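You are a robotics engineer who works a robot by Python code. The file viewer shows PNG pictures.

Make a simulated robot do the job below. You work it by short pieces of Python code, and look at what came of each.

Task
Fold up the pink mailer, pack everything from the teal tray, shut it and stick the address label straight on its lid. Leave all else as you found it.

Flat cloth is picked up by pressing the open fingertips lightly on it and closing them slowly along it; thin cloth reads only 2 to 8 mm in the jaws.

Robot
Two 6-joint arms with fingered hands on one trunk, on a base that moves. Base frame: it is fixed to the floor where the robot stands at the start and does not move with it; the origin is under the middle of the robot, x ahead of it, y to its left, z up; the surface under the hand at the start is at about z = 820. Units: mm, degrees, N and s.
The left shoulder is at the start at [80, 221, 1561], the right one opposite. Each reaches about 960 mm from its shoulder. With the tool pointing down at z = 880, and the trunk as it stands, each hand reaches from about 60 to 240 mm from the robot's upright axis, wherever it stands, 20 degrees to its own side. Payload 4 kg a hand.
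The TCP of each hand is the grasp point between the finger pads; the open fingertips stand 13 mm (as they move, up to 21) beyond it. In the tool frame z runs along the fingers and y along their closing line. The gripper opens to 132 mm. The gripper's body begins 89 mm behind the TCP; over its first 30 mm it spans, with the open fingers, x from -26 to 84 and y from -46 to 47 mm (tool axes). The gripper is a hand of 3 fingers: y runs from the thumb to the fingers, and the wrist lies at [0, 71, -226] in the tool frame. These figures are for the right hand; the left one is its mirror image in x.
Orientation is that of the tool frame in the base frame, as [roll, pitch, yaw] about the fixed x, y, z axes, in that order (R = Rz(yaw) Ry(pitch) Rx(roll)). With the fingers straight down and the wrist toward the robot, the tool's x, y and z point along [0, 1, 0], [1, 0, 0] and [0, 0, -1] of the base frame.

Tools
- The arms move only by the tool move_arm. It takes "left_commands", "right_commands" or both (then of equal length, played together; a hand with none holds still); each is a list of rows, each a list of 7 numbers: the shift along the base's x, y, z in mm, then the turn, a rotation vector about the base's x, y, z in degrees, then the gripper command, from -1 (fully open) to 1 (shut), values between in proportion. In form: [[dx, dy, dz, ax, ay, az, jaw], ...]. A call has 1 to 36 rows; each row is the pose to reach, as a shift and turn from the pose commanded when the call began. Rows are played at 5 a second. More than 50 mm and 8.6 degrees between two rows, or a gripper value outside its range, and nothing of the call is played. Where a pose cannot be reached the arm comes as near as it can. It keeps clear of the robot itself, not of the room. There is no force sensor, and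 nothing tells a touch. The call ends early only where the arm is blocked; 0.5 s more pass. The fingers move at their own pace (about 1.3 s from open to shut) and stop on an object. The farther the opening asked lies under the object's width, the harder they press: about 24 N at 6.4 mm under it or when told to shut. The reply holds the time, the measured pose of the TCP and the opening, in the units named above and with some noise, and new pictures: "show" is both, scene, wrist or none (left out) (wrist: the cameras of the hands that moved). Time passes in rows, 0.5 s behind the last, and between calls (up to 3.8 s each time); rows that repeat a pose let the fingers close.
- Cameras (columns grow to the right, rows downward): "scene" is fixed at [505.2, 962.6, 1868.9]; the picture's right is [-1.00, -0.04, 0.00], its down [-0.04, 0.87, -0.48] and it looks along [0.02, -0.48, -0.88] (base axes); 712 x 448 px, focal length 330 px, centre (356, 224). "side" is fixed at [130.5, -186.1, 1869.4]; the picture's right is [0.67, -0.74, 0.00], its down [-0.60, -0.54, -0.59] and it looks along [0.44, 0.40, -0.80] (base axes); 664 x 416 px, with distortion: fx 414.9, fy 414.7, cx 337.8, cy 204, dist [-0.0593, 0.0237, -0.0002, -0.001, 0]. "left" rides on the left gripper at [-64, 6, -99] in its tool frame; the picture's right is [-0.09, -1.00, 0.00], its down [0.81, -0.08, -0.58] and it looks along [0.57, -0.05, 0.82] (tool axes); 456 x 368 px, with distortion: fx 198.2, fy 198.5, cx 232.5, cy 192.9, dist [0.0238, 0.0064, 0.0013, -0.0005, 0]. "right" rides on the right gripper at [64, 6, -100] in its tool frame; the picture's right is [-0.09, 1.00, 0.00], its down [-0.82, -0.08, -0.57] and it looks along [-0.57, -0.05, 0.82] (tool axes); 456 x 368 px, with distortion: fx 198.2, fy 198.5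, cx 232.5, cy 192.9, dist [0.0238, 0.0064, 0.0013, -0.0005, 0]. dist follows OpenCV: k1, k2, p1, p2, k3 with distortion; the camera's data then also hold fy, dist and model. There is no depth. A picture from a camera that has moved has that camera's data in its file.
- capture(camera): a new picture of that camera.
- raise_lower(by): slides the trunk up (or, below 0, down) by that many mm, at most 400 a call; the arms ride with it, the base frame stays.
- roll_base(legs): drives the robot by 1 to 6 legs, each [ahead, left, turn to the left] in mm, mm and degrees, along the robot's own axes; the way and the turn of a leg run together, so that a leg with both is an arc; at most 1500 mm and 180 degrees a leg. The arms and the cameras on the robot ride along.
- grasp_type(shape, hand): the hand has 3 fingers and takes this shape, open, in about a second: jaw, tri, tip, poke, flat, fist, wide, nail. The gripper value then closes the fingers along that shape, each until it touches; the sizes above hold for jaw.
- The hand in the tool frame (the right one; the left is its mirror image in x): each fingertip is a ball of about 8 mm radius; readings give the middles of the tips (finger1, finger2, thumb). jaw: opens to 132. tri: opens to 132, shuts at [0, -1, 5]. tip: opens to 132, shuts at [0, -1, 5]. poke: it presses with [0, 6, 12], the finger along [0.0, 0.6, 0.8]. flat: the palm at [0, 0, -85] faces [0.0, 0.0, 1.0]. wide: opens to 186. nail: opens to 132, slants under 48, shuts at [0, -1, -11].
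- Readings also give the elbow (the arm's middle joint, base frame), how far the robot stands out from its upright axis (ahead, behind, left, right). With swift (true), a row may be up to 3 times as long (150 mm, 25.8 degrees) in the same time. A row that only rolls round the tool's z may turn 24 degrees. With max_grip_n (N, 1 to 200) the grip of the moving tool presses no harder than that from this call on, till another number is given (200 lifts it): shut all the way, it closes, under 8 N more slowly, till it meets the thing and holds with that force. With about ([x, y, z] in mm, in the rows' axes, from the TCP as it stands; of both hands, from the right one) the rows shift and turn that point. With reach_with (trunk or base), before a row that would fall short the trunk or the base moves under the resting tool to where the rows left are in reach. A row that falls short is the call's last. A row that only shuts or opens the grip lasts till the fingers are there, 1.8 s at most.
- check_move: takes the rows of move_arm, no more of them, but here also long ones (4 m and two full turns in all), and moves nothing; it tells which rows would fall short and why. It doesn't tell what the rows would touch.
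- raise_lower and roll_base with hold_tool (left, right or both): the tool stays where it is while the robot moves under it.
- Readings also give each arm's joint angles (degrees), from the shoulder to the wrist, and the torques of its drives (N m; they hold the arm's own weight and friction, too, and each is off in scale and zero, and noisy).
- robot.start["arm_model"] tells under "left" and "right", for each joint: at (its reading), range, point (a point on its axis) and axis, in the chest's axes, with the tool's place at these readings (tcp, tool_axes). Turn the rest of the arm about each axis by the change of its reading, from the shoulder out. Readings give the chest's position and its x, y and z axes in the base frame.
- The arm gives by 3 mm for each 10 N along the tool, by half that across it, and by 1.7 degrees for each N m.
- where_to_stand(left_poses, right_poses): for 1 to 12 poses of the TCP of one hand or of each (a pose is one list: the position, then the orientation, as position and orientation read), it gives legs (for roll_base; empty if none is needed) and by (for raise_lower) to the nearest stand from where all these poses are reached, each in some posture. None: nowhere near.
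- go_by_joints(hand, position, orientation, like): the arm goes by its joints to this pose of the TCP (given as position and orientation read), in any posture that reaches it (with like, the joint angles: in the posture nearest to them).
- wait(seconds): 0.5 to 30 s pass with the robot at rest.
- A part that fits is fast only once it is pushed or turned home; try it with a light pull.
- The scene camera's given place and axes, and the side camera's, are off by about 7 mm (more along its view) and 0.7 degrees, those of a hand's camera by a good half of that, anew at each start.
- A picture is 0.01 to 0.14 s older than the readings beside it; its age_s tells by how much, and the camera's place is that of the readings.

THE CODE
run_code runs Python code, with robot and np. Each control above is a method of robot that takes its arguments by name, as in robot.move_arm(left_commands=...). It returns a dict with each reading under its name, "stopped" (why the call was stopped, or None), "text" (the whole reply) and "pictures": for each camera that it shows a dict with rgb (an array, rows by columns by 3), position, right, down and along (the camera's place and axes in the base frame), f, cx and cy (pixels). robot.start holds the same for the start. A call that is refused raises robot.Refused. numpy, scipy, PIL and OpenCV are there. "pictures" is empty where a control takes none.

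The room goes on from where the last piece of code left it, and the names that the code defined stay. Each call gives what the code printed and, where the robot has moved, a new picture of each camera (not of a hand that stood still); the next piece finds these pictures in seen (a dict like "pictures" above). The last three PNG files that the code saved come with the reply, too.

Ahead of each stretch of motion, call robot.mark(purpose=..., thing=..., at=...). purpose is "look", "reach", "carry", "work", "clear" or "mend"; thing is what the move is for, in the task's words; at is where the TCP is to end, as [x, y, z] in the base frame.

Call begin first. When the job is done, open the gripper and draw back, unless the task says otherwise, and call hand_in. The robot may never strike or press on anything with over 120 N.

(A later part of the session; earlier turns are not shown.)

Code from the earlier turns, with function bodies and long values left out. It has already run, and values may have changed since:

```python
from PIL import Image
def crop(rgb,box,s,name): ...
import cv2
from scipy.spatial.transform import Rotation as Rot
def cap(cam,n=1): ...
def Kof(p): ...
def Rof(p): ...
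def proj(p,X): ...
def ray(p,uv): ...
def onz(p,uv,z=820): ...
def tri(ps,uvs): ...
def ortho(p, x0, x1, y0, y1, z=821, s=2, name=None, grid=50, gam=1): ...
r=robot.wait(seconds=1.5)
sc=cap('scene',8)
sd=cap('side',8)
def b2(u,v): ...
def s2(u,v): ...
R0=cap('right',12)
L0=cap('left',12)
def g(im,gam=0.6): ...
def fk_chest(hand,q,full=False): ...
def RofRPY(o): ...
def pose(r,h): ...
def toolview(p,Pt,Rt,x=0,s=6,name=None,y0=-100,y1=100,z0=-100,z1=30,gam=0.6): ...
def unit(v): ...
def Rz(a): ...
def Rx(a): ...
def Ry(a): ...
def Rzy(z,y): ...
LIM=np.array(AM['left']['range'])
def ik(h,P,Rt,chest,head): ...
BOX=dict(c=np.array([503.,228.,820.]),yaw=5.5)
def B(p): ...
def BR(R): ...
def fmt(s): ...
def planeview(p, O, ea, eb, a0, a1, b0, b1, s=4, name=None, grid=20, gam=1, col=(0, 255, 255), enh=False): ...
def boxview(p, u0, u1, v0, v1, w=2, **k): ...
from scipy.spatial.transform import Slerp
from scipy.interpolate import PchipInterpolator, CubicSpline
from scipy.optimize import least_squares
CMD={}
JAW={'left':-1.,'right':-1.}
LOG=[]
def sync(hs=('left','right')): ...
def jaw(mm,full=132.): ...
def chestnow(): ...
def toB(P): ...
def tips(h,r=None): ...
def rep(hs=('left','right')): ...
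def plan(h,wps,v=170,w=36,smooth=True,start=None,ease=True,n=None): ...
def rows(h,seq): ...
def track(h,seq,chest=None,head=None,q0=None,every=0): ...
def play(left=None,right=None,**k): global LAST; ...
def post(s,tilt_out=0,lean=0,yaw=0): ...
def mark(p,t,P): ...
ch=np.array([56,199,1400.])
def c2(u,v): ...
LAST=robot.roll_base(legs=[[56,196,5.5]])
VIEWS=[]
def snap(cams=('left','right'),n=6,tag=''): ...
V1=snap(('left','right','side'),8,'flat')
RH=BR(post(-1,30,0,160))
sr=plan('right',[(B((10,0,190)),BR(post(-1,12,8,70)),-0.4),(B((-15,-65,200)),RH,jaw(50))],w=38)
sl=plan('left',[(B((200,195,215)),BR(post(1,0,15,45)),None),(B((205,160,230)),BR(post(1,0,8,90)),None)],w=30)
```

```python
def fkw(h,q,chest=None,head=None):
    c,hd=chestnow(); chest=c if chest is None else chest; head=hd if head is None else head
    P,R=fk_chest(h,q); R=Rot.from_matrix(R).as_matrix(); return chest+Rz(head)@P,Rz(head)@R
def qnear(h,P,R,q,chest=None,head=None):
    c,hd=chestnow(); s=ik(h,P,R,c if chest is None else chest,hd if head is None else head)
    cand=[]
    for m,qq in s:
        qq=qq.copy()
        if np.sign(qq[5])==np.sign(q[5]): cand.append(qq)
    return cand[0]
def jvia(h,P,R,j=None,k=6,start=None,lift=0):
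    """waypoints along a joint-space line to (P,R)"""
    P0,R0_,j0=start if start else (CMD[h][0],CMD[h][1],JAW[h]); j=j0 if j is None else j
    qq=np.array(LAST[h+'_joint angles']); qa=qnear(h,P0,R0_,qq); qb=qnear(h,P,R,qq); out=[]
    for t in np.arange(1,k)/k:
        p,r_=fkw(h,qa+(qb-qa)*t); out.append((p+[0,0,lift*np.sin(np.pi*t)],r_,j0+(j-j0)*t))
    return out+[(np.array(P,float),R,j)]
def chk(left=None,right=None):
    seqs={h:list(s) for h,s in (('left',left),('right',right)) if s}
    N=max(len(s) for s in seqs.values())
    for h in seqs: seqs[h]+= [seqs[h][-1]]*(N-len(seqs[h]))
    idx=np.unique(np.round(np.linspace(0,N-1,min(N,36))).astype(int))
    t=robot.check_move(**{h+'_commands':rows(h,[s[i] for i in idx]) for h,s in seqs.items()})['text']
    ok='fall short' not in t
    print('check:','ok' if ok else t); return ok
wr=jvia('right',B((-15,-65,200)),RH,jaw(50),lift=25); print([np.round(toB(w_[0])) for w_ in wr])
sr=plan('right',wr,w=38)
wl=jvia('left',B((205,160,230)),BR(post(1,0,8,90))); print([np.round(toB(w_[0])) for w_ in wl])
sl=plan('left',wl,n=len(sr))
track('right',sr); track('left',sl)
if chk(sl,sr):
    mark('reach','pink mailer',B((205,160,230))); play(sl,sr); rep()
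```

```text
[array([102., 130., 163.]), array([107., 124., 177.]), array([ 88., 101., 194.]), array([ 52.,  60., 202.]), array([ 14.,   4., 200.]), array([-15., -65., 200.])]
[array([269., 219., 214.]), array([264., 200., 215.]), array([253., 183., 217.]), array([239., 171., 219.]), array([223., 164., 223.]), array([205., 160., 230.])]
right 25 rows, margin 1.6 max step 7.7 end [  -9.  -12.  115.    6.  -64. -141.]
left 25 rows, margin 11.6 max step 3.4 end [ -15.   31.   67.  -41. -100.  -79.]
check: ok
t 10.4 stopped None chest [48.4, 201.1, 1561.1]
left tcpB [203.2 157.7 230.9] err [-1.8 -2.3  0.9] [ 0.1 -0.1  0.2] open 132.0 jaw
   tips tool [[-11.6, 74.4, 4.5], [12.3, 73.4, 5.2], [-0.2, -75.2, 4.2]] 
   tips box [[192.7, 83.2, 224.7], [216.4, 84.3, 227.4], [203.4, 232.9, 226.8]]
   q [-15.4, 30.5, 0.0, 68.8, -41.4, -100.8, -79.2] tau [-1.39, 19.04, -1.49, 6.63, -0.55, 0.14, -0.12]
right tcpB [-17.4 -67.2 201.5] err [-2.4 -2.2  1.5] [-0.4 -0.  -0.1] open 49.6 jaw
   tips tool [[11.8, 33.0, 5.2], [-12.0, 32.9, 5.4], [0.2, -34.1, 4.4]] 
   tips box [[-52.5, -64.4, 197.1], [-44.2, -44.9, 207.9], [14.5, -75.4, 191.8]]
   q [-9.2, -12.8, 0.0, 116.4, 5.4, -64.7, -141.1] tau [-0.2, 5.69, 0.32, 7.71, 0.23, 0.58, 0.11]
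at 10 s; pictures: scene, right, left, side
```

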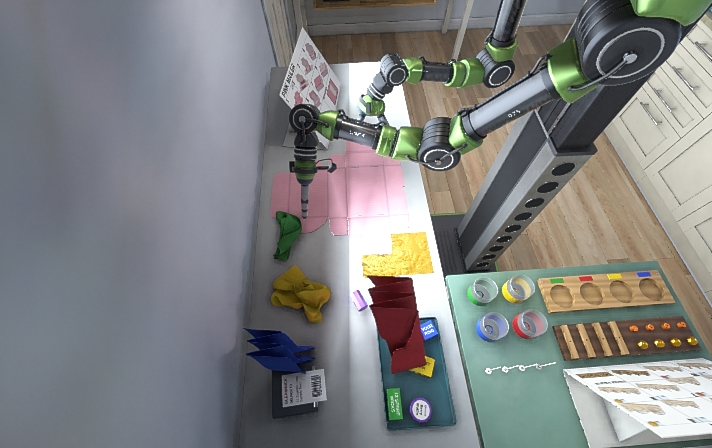

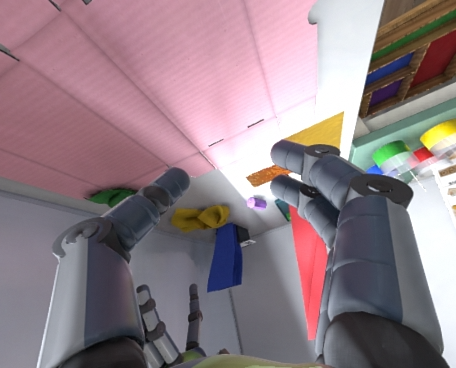

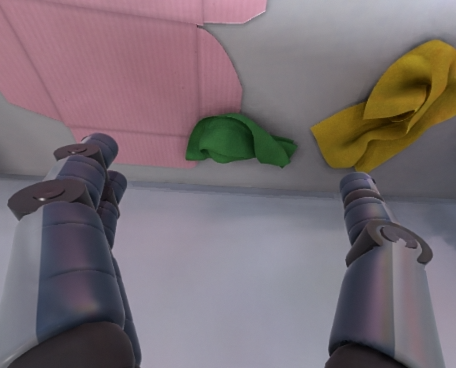

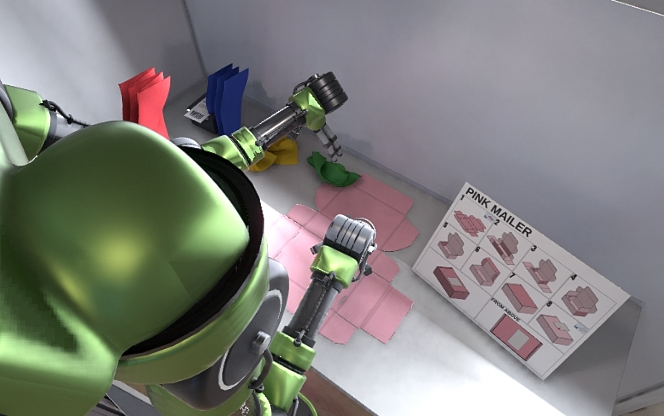

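```python
V2=snap(('left','right','scene','side'),8,'flat'); r2=LAST
mark('reach','pink mailer',B((205,160,70)))
LAST=robot.grasp_type(shape='nail',hand='left')
LAST=robot.raise_lower(by=-150); sync(); rep()
```

```text
t 13.6 stopped None chest [48.9, 200.8, 1410.4]
left tcpB [202.4 158.3  81.8] err [0. 0. 0.] [0. 0. 0.] open 132.0 nail
   tips tool [[-11.6, 74.4, 4.5], [12.3, 73.4, 5.2], [-0.2, -75.2, 4.2]] 
   tips box [[191.8, 83.9, 75.6], [215.6, 85.0, 78.3], [202.5, 233.5, 77.7]]
   q [-15.4, 30.6, 0.0, 68.8, -41.4, -100.9, -79.3] tau [-1.49, 18.39, -1.51, 6.81, -0.54, 0.15, -0.09]
right tcpB [-17.1 -66.6  50.9] err [0. 0. 0.] [0. 0. 0.] open 49.6 jaw
   tips tool [[11.8, 33.0, 5.2], [-12.0, 32.9, 5.4], [0.2, -34.1, 4.4]] 
   tips box [[-52.1, -63.8, 46.5], [-43.8, -44.3, 57.3], [14.9, -74.7, 41.2]]
   q [-9.2, -12.8, 0.0, 116.4, 5.4, -64.7, -141.1] tau [-0.94, 5.88, 0.4, 7.58, 0.11, 0.49, 0.05]
at 14 s; pictures: scene, right, left, side
```

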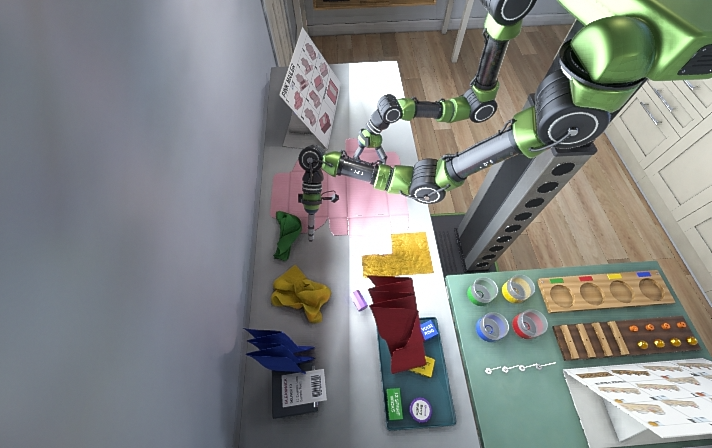

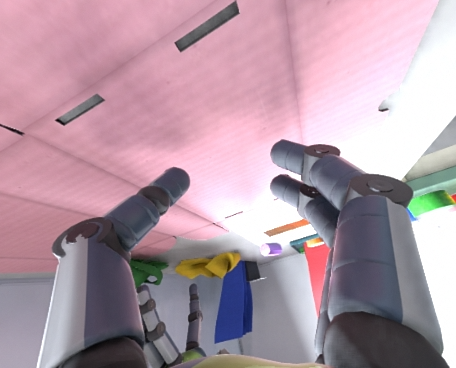

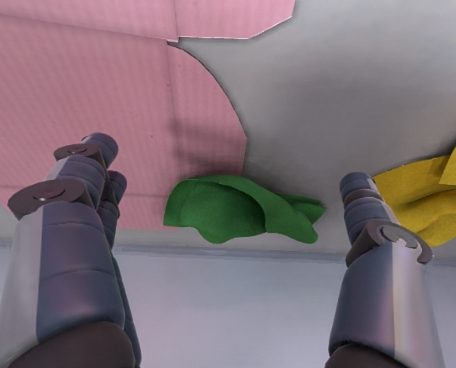

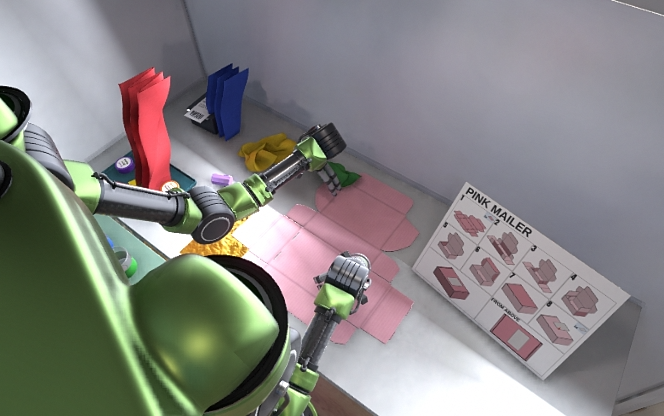

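```python
from scipy.ndimage import map_coordinates, gaussian_filter1d
V3=snap(('left','right','scene','side'),8,'flat')
DIM=dict(a=77.,b=120.,ve=117.5,Hf=74.,Hb=72.,Ho=74.,sp=6.,Hi=71.,Ld=150.,vl=109.,Fd=62.,Tk=72.,vt=105.,E=71.,vs=114.5)
ANG0={k:0. for k in 'F Bk lid tuck eFL eFR eBL eBR dL dR oL oR sL sR iL iR'.split()}
def hinge(p,ax,ang):
    T=np.eye(4); R=Rot.from_rotvec(np.array(ax,float)*np.radians(ang)).as_matrix(); p=np.array(p,float); T[:3,:3]=R; T[:3,3]=p-R@p; return T
def panels(A=None,D=None):
    """name -> (T, polygon in flat coords, edge kinds). kinds: e free edge, c crease, - none"""
    A={**ANG0,**(A or {})}; D=D or DIM; a,b,ve,Hf,Hb,Ho,sp,Hi,Ld,vl,Fd,Tk,vt,E=[D[k] for k in 'a b ve Hf Hb Ho sp Hi Ld vl Fd Tk vt E'.split()]
    I=np.eye(4); o={}
    o['base']=(I,[(-a,-b),(-a,b),(a,b),(a,-b)],'cccc')
    TF=hinge((-a,0,0),(0,1,0),A['F']); o['F']=(TF,[(-a,-ve),(-a-Hf,-ve),(-a-Hf,-11),(-a-Hf+9,-5),(-a-Hf+9,5),(-a-Hf,11),(-a-Hf,ve),(-a,ve)],'ce---ec-')
    TB=hinge((a,0,0),(0,-1,0),A['Bk']); o['Bk']=(TB,[(a,-ve),(a+Hb,-ve),(a+Hb,ve),(a,ve)],'ccc-')
    u1=a+Hb; u2=u1+Ld
    TL=TB@hinge((u1,0,0),(0,-1,0),A['lid']); o['lid']=(TL,[(u1,-vl),(u2,-vl),(u2,vl),(u1,vl)],'ccc-')
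    TT=TL@hinge((u2,0,0),(0,-1,0),A['tuck']); o['tuck']=(TT,[(u2,-vt),(u2+Tk-22,-vt),(u2+Tk-7,-vt+6),(u2+Tk,-vt+22),(u2+Tk,vt-22),(u2+Tk-7,vt-6),(u2+Tk-22,vt),(u2,vt)],'e--e--e-')
    for s,n in ((1,'L'),(-1,'R')):
        for sg,m,T0,H in ((-1,'F',TF,Hf),(1,'B',TB,Hb)):
            o['e'+m+n]=(T0@hinge((0,s*ve,0),(s,0,0),A['e'+m+n]),[(sg*(a+2),s*ve),(sg*(a+2),s*(ve+E-3)),(sg*(a+5),s*(ve+E)),(sg*(a+54),s*(ve+E)),(sg*(a+H-5.5),s*(ve+E-25)),(sg*(a+H-1.5),s*ve)],'E-eee-')
        o['d'+n]=(TL@hinge((0,s*vl,0),(s,0,0),A['d'+n]),[(u1+2,s*vl),(u1+5,s*(vl+12)),(u1+15,s*(vl+26)),(u1+30,s*(vl+40)),(u1+46,s*(vl+52)),(u1+65,s*(vl+Fd)),(u1+119,s*(vl+Fd)),(u2-6,s*vl)],'-----ee-')
        To=hinge((0,s*b,0),(s,0,0),A['o'+n]); o['o'+n]=(To,[(-a,s*b),(-a,s*(b+Ho)),(a,s*(b+Ho)),(a,s*b)],'E-E-')
        Ts=To@hinge((0,s*(b+Ho),0),(s,0,0),A['s'+n]); o['s'+n]=(Ts,[(-a+3,s*(b+Ho)),(-a+3,s*(b+Ho+sp)),(a-3,s*(b+Ho+sp)),(a-3,s*(b+Ho))],'----')
        v2=b+Ho+sp
        o['i'+n]=(Ts@hinge((0,s*v2,0),(s,0,0),A['i'+n]),[(-a+3.5,s*v2),(-a+7,s*(v2+Hi)),(a-7,s*(v2+Hi)),(a-3.5,s*v2)],'eee-')
    return o
def pw(T,pts): pts=np.atleast_2d(np.array(pts,float)); pts=np.c_[pts,np.zeros(len(pts))] if pts.shape[1]==2 else pts; return pts@T[:3,:3].T+T[:3,3]
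TH=1.5
def toW(X,box=None): box=box or BOX; return box['c']+(np.array(X)+[0,0,TH])@Rz(box['yaw']).T
CAL={c:np.zeros(6) for c in ('left','right','scene','side')}
def cor(p,c=None,cal=None):
    c=c or p['cam']; d=(cal or CAL)[c]; R=Rof(p); q=dict(p)
    q['position']=np.array(p['position'])+d[:3]@R
    R2=Rot.from_rotvec(np.radians(d[3:])).as_matrix()@R
    q['right'],q['down'],q['along']=R2; return q
def samples(A=None,D=None,names=None,slots=True,kinds='ec'):
    D=D or DIM; X=[];Tn=[];In=[];K=[];N=[]
    nom=panels(None,DIM0)
    for n,(T,poly,ks) in panels(A,D).items():
        if names and n not in names: continue
        poly=np.array(poly,float); cen=poly.mean(0); pn=np.array(nom[n][1],float)
        for i,k in enumerate(ks):
            if k not in kinds: continue
            p,q=poly[i],poly[(i+1)%len(poly)]; L=np.linalg.norm(pn[i]-pn[(i+1)%len(pn)]); m=max(2,int(L/6))
            t=(np.arange(m)+1)/(m+1); pts=p+t[:,None]*(q-p); d=unit(q-p); nn=np.array([-d[1],d[0]]); nn*=np.sign(nn@(cen-p))
            X.append(pw(T,pts));Tn.append(pw(T,pts+d));In.append(pw(T,pts+nn));K+=[k]*m;N+=[n]*m
    if slots:
        for s in (1,-1):
            for sg in (1,-1):
                pts=np.c_[sg*np.linspace(29,52,4),np.full(4,s*D['vs']),np.zeros(4)]
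                X.append(pts);Tn.append(pts+[1,0,0]);In.append(pts+[0,1,0]);K+=['s']*4;N+=['slot']*4
    return np.vstack(X),np.vstack(Tn),np.vstack(In),np.array(K),np.array(N)
DIM0=dict(DIM)
def pinkness(rgb):
    f=rgb.astype(np.float32); return (f[...,0]-f[...,1])/(f[...,0]+f[...,1]+10)
def measure(p,A=None,rad=5,names=None,slots=True,kinds='ec',vis=None):
    q=cor(p); X,Tn,In,K,N=samples(A,None,names,slots,kinds)
    uv=proj(q,toW(X)); tt=proj(q,toW(Tn))-uv; ii=proj(q,toW(In))-uv
    tt/=np.linalg.norm(tt,axis=1,keepdims=True)+1e-9; nn=np.c_[-tt[:,1],tt[:,0]]; sc_=(nn*ii).sum(1); nn*=np.sign(sc_)[:,None]
    H,W=p['rgb'].shape[:2]; pk=pinkness(p['rgb']); lum=np.log(p['rgb'].astype(np.float32)[...,:2].mean(2)+5); rg=p['rgb'][...,0].astype(np.float32)-p['rgb'][...,1]
    ds=np.arange(-rad-4,rad+4.01,0.25); out=[]
    for i in range(len(X)):
        if not(6<uv[i,0]<W-7 and 6<uv[i,1]<H-7) or abs(sc_[i])<0.12: continue
        if vis is not None and not vis(q,toW(X[i]),N[i]): continue
        def prof(im): return np.mean([map_coordinates(im,[uv[i,1]+ds*nn[i,1]+o*tt[i,1],uv[i,0]+ds*nn[i,0]+o*tt[i,0]],order=1,mode='nearest') for o in (-1,0,1)],0)
        a=prof(pk); ok=np.abs(ds)<=rad
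        if K[i] in 'eE':
            gq=gaussian_filter1d(prof(rg),2.5,order=1)*4; k=np.argmax(np.where(ok,gq,-9))
            if a[min(k+10,len(a)-1)]<0.07 or a[max(k-10,0)]>0.6*a[min(k+10,len(a)-1)] or abs(ds[k])>=rad-0.1: continue
        else:
            gq=gaussian_filter1d(prof(lum),max(3,min(10,abs(sc_[i])*4*(2.2 if K[i]=='s' else 1.0))),order=2)*16; k=np.argmax(np.where(ok,gq,-9))
            if min(a[min(k+14,len(a)-1)],a[max(k-14,0)])<0.06 or gq[k]<0.004 or abs(ds[k])>=rad-0.1: continue
        out.append((i,*(uv[i]+ds[k]*nn[i]),*nn[i]))
    return np.array(out).reshape(-1,5)
def overlay(p,A=None,s=3,name=None,box=None,gam=0.8,names=None,extra=None):
    q=cor(p); x0,y0,x1,y1=box or (0,0,p['rgb'].shape[1],p['rgb'].shape[0])
    im=cv2.resize(g(p['rgb'],gam)[y0:y1,x0:x1],None,fx=s,fy=s,interpolation=cv2.INTER_CUBIC)
    def dr(pts,col):
        uv=(proj(q,pts)+0.5-[x0,y0])*s-0.5
        for u_,v_ in uv:
            if 0<=u_<im.shape[1] and 0<=v_<im.shape[0]: cv2.circle(im,(int(round(u_)),int(round(v_))),1,col,-1)
    for n,(T,poly,ks) in panels(A).items():
        if names is not None and n not in names: continue
        poly=np.array(poly,float)
        for i in range(len(poly)):
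            a_,b_=poly[i],poly[(i+1)%len(poly)]; m=max(2,int(np.linalg.norm(a_-b_)/4))
            dr(toW(pw(T,a_+np.linspace(0,1,m)[:,None]*(b_-a_))),(0,255,255) if n[0] in 'edi' or n=='tuck' else (0,255,0))
    if extra is not None: dr(np.atleast_2d(extra),(255,255,0))
    if name: Image.fromarray(im).save(name)
    return im
flat=[p for p in VIEWS if p['tag']=='flat']
dk=list(DIM); cams=list(CAL)
def calib(rad):
    M=[measure(p,None,rad if p['cam'] in('left','right') else rad/2+1) for p in flat]
    def unpack(x): return dict(c=x[:3],yaw=x[3]),dict(zip(dk,x[4:4+len(dk)])),{c:x[4+len(dk)+6*i:10+len(dk)+6*i] for i,c in enumerate(cams)}
    def res(x):
        box,D,cal=unpack(x); X=toW(samples(None,D)[0],box); o=[]
        for p,m in zip(flat,M):
            if len(m): o.append(((proj(cor(p,cal=cal),X[m[:,0].astype(int)])-m[:,1:3])*m[:,3:5]).sum(1)/0.8)
        for c in cams: o.append(cal[c]/(np.array([2.3]*3+[.25]*3) if c in('left','right') else np.array([4,4,7,.45,.45,.45])))
        o.append([(D[k]-DIM0[k])/4 for k in dk]); o.append([(box['c'][2]-820)/3])
        return np.concatenate(o)
    x0=np.r_[BOX['c'],BOX['yaw'],[DIM[k] for k in dk],np.concatenate([CAL[c] for c in cams])]
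    s=least_squares(res,x0,loss='soft_l1'); box,D,cal=unpack(s.x); BOX.update(box); DIM.update(D); CAL.update(cal)
    print(rad,[len(m) for m in M],'med',np.median(np.abs(s.fun))*0.8)
for rad in (7,4,2.5): calib(rad)
print(BOX,{k:round(v,1) for k,v in DIM.items()},CAL)
overlay(V3['left'],name='a.png'); overlay(V1['right'],name='b.png'); overlay(V3['right'],name='c.png')
```

```text
7 [179, 226, 430, 254, 4, 453, 413, 157, 213, 327, 370, 94, 150, 230, 395] med 0.19556946610356754
4 [206, 228, 434, 247, 4, 460, 403, 156, 241, 326, 357, 86, 169, 241, 391] med 0.2191678195179554
2.5 [200, 222, 434, 247, 4, 463, 398, 156, 234, 326, 345, 84, 167, 242, 381] med 0.2265351907832779
{'c': array([505.1 , 225.54, 824.77]), 'yaw': 5.97183440893592} {'a': 76.7, 'b': 120.0, 've': 117.1, 'Hf': 72.7, 'Hb': 72.3, 'Ho': 77.1, 'sp': 9.1, 'Hi': 66.1, 'Ld': 148.2, 'vl': 109.1, 'Fd': 64.0, 'Tk': 67.7, 'vt': 104.5, 'E': 72.3, 'vs': 114.6} {'left': array([-1.18,  1.11,  0.05,  0.54, -0.02, -0.18]), 'right': array([ 0.72,  4.61, -3.54,  0.41, -0.6 , -0.4 ]), 'scene': array([ 5.47,  2.12, -5.99, -0.51,  0.47,  0.23]), 'side': array([ 1.63, -2.49,  6.8 ,  0.08, -0.05,  0.39])}
at 14 s; pictures: a.png, b.png, c.png
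```

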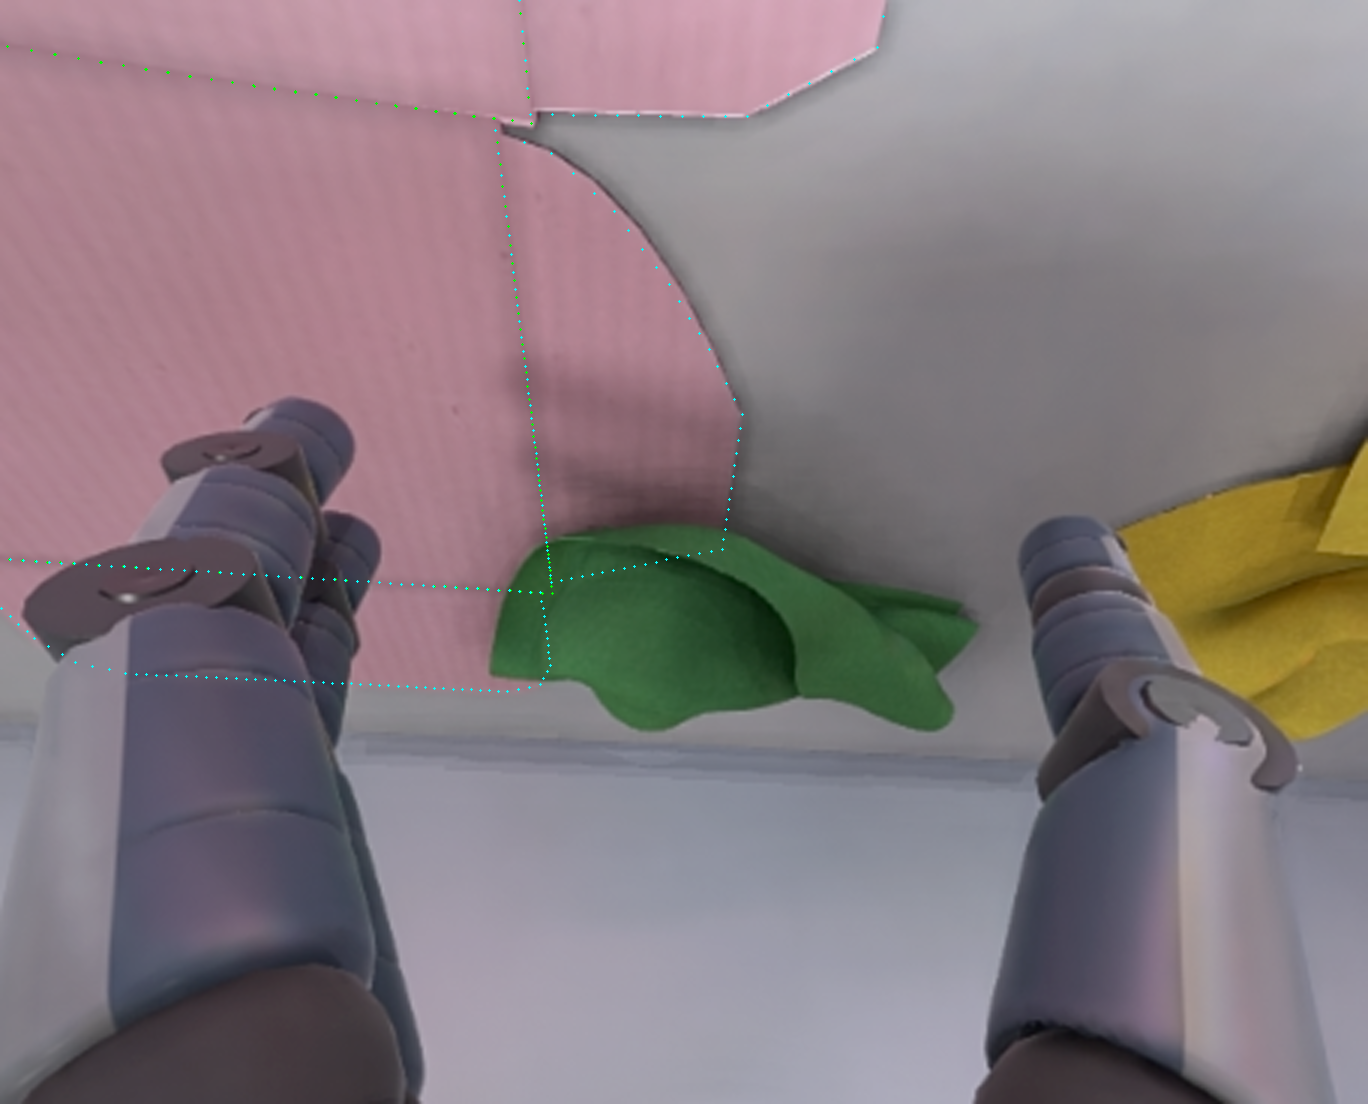

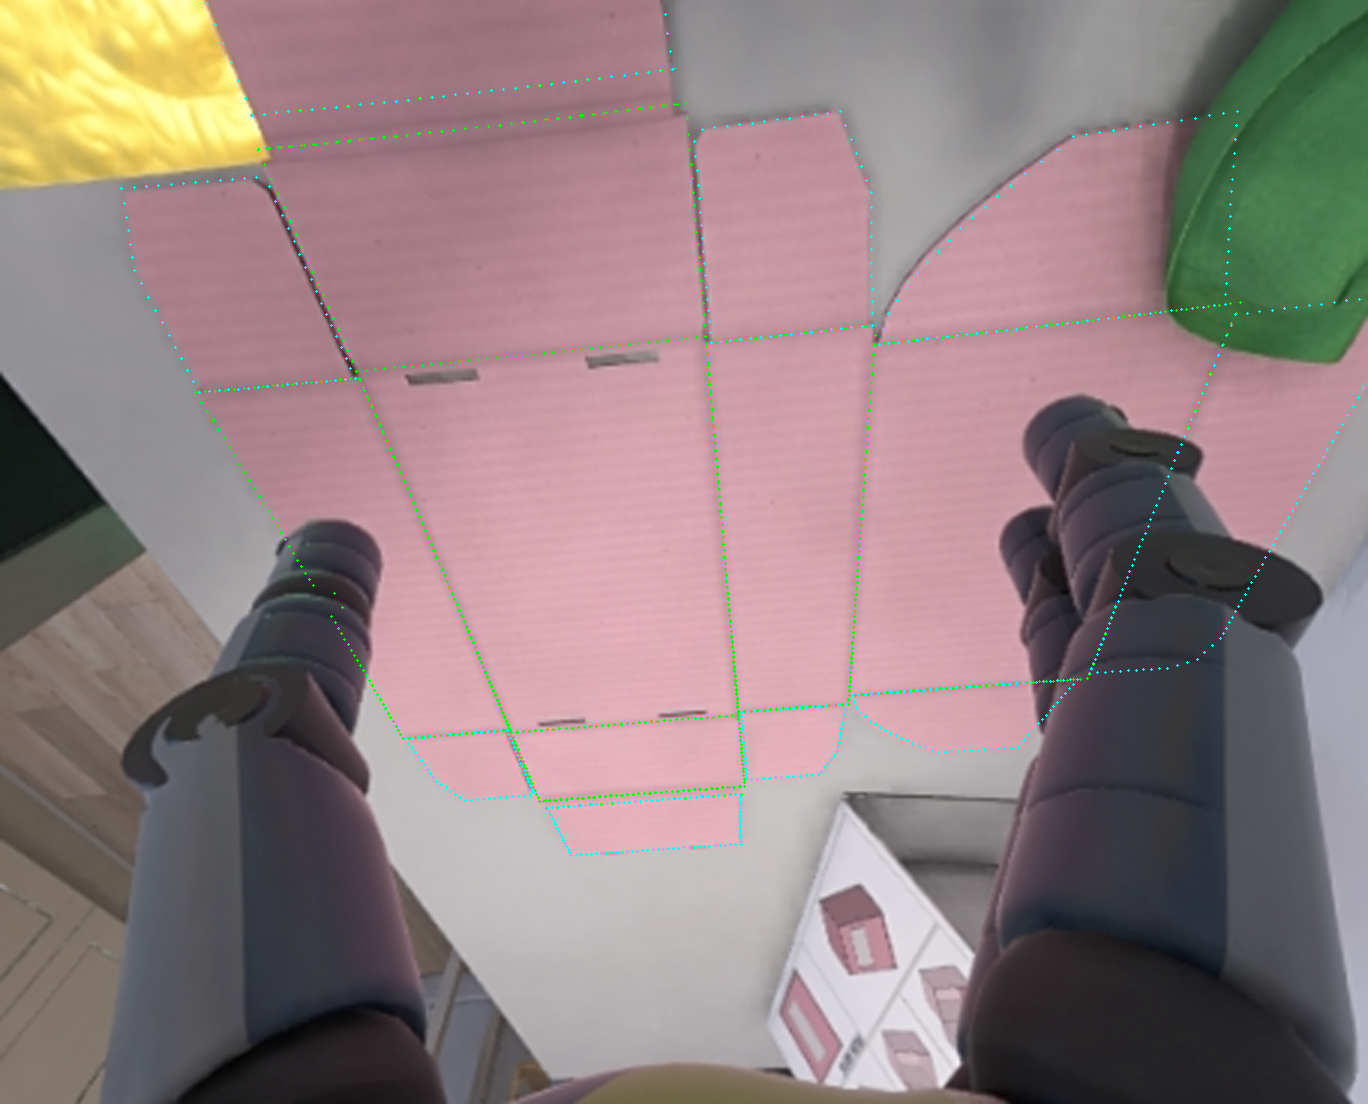

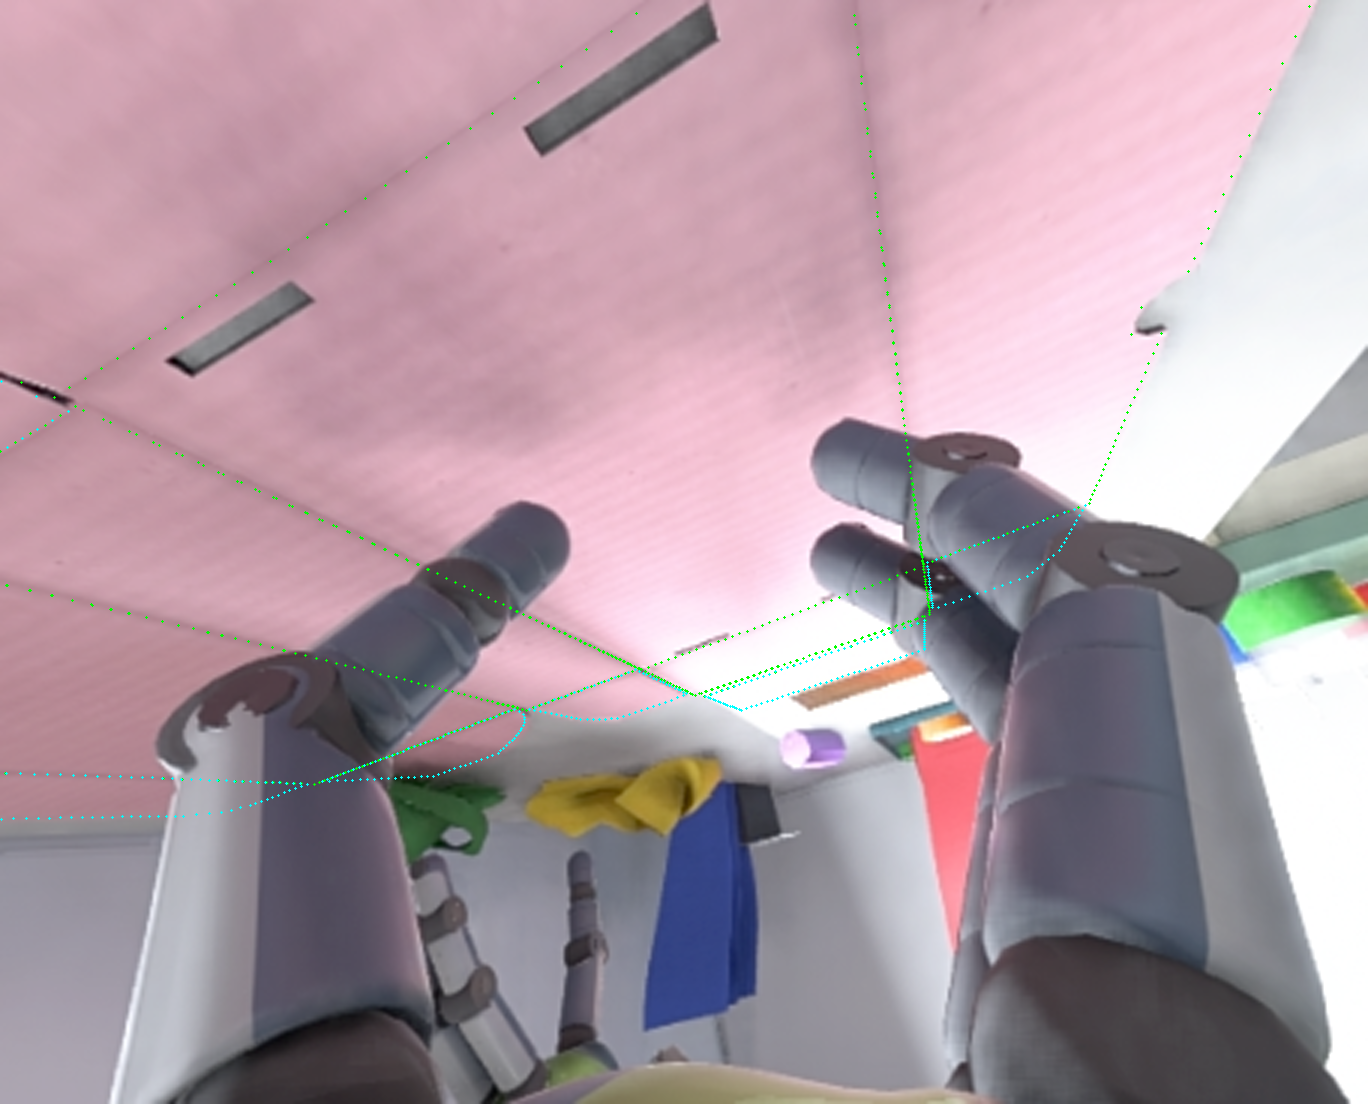

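```python
DIM.update(Ho=74.5,sp=6.,Hi=71.7)
tt=np.array(LAST['right_fingertips']); d=RH@(tt[2]-tt[0]); ax=unit(np.cross(d,[0,0,1])); ang=np.arcsin(d[2]/np.linalg.norm(d))
RH2=Rot.from_rotvec(-ax*ang).as_matrix()@RH; print((RH2@tt.T).T)
mid=RH2@(tt[0]+tt[2])/2
Ph=B((-18,-65,9.5-1.5))-mid
sr=plan('right',[(Ph+[0,0,10],RH2,None,70),(Ph,RH2,None,20)])
LF=BR(post(1,0,0,90))
sl=plan('left',[(B((215,158,30)),LF,jaw(42))],v=60)
if chk(sl,sr):
    mark('reach','pink mailer',B((215,158,30))); play(sl,sr); rep()
V=snap(('left',),8)
toolview(cor(V['left']),*pose(LAST,'left'),0,s=8,name='a.png',y0=-80,y1=80,z0=-90,z1=30)
crop(g(V['left']['rgb']),(110,90,380,300),5,'b.png')
```

```text
[[-34.7   -0.63  -7.13]
 [-29.24  19.57   4.22]
 [ 33.26  -5.    -7.13]]
check: ok
t 15.4 stopped None chest [48.9, 200.8, 1410.5]
left tcpB [214.7 159.   28.1] err [-0.3  1.  -1.9] [-0.  -0.  -0.5] open 55.1 nail
   tips tool [[-12.5, 32.4, -5.6], [11.8, 32.7, -6.2], [0.0, -31.6, -8.6]] 
   tips box [[201.9, 126.7, 33.7], [226.2, 126.2, 34.3], [215.0, 190.6, 36.7]]
   q [-14.4, 40.9, 0.0, 43.4, -38.6, -94.6, -75.3] tau [-1.54, 20.3, -1.55, 6.94, -0.44, -0.07, -0.16]
right tcpB [-17.3 -62.6  16.9] err [-0.3 -0.3  1.8] [ 0.1 -0.1 -0. ] open 49.9 jaw
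   tips tool [[11.8, 33.0, 5.2], [-12.0, 32.9, 5.4], [0.1, -33.4, 3.5]] 
   tips box [[-51.9, -59.6, 9.7], [-44.3, -40.1, 21.1], [14.6, -71.2, 10.7]]
   q [-9.7, -15.4, 0.0, 112.5, 4.8, -53.8, -141.9] tau [-0.74, 3.7, 0.73, 6.84, -0.09, 0.23, 0.02]
at 15 s; pictures: scene, right, left, side, a.png, b.png
```

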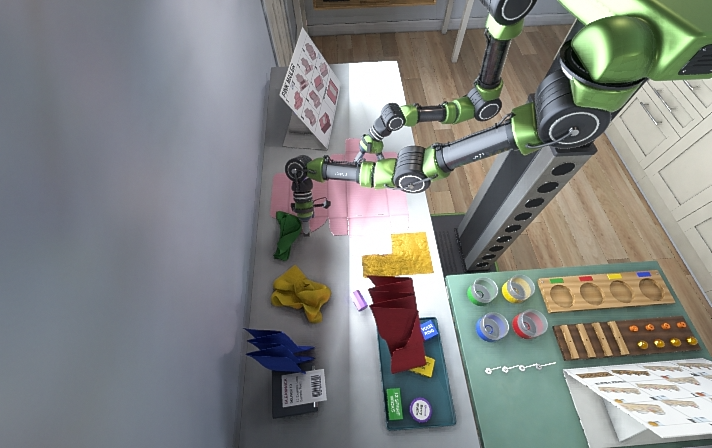

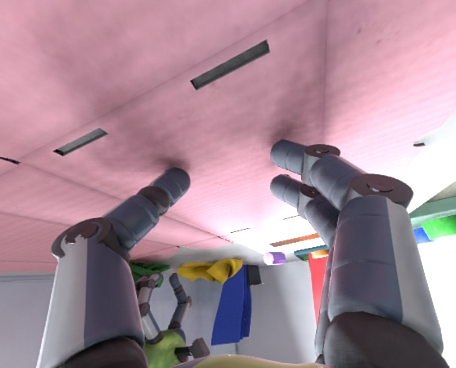

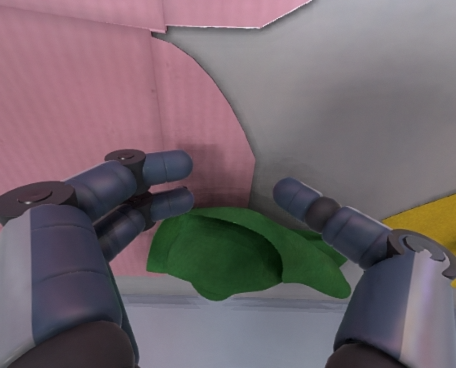

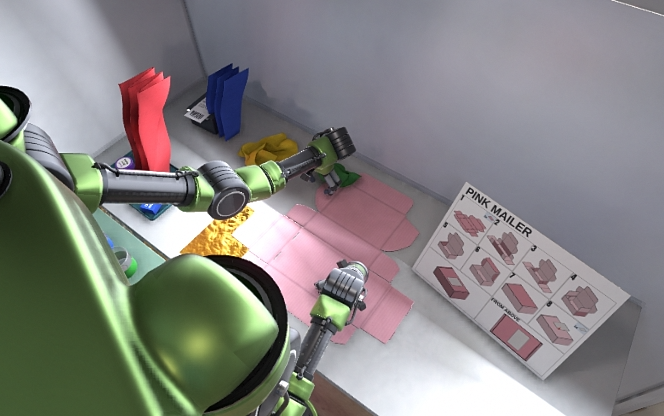

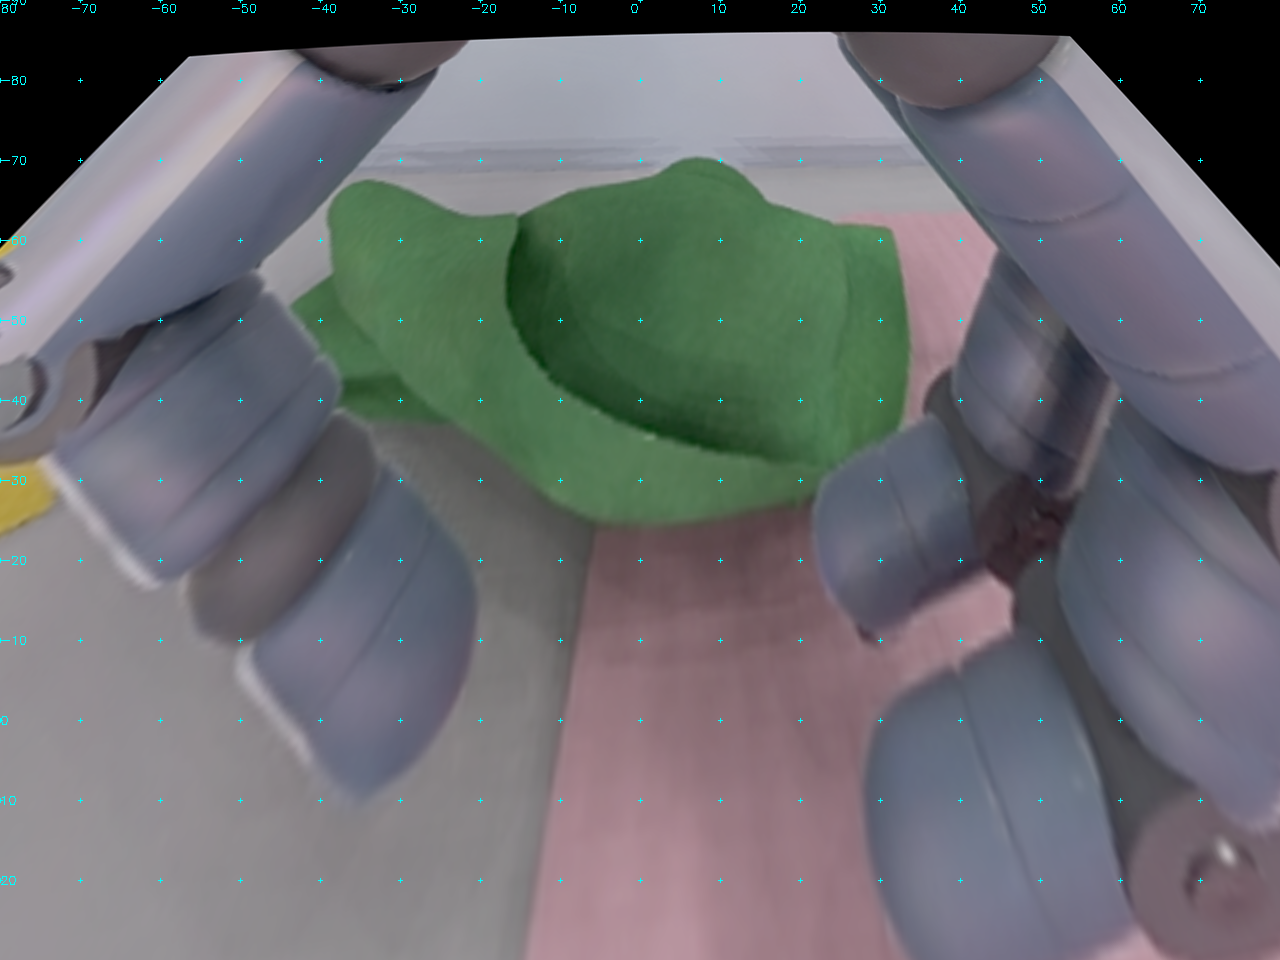

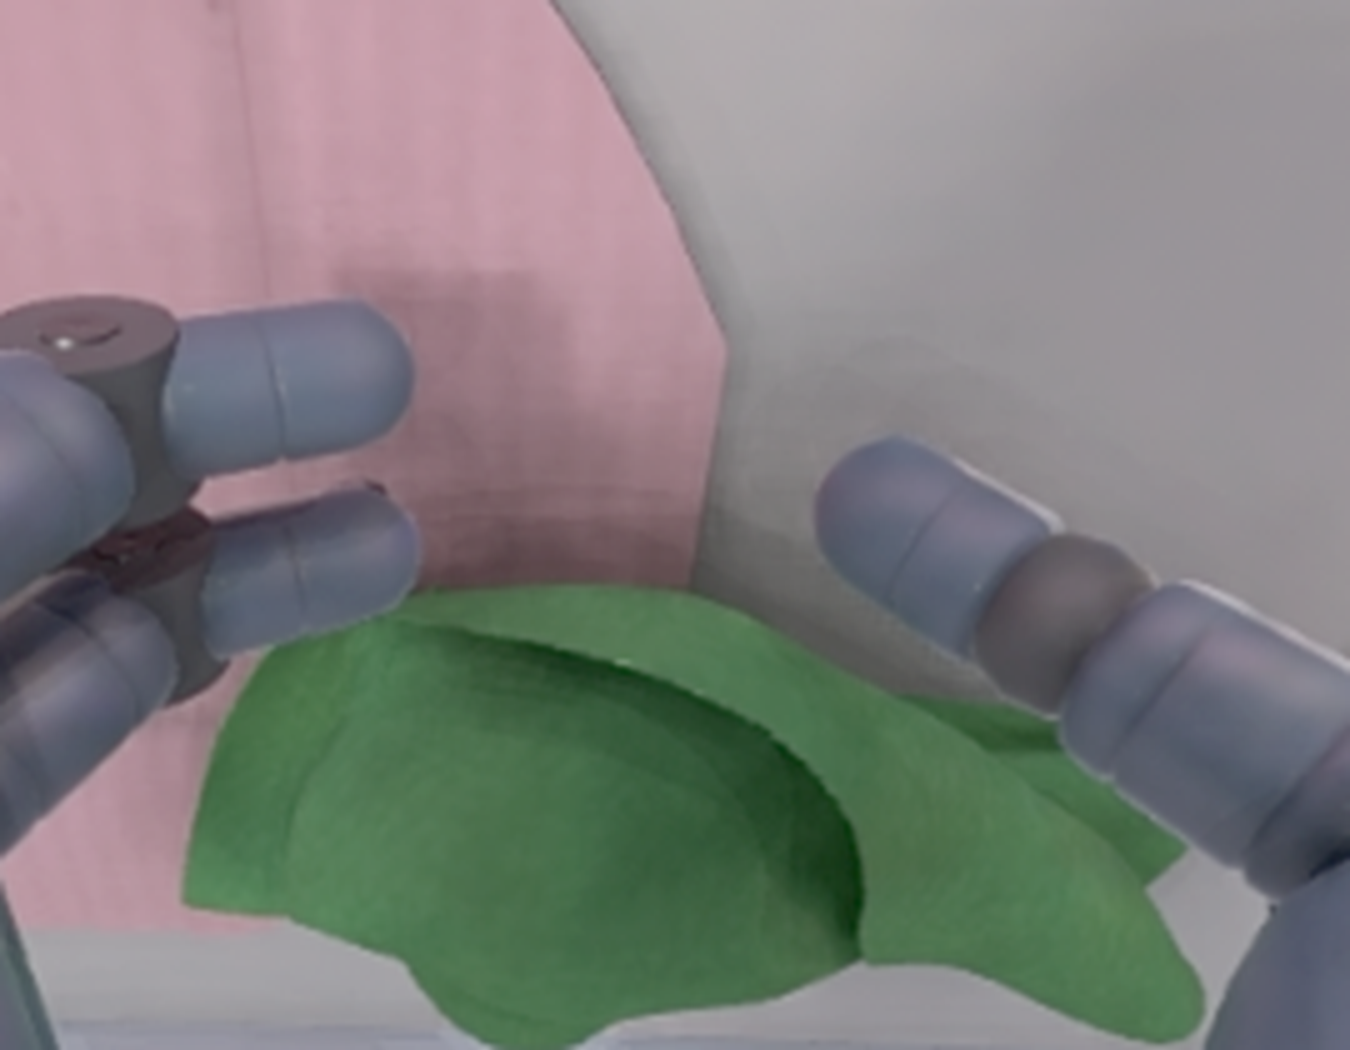

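```python
LAST=robot.wait(seconds=0.5); rep()
V=snap(('left','right'),10)
def balls(h,r=None,rad=8):
    P,R=pose(r or LAST,h); o=[]
    p=cor(V[h])
    for t in tips(h,r):
        d=unit(t-p['position']); a=unit(np.cross(d,[0,0,1])); b_=np.cross(d,a)
        o+=[t+rad*(np.cos(k)*a+np.sin(k)*b_) for k in np.linspace(0,2*np.pi,24,endpoint=False)]
    return np.array(o)
overlay(V['left'],s=7,box=(130,130,340,240),name='a.png',extra=balls('left'),gam=0.6)
overlay(V['right'],s=7,box=(130,120,340,230),name='b.png',extra=balls('right'),gam=0.8)
crop(g(V['right']['rgb']),(115,250,215,350),12,'c.png')
```

```text
t 16.0 stopped None chest [48.5, 200.8, 1410.5]
left tcpB [214.5 158.6  28.2] err [-0.5  0.6 -1.8] [-0.  -0.  -0.6] open 41.7 nail
   tips tool [[-12.1, 30.2, -11.2], [12.5, 30.1, -10.5], [0.3, -30.2, -12.2]] 
   tips box [[202.1, 128.5, 39.4], [226.7, 128.4, 38.7], [215.1, 188.8, 40.4]]
   q [-14.4, 40.9, 0.0, 43.4, -38.6, -94.6, -75.3] tau [-1.56, 21.17, -1.49, 6.56, -0.54, -0.06, -0.14]
right tcpB [-17.5 -62.7  17.3] err [-0.5 -0.4  2.2] [ 0.1 -0.1 -0. ] open 49.0 jaw
   tips tool [[11.8, 33.0, 5.2], [-12.0, 32.9, 5.4], [0.1, -33.4, 3.5]] 
   tips box [[-52.1, -59.6, 10.1], [-44.6, -40.1, 21.5], [14.4, -71.2, 11.1]]
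   q [-9.7, -15.4, 0.0, 112.6, 4.8, -53.8, -141.9] tau [-0.13, 4.2, 0.57, 6.49, -0.3, 0.21, -0.02]
at 16 s; pictures: scene, left, side, a.png, b.png, c.png
```

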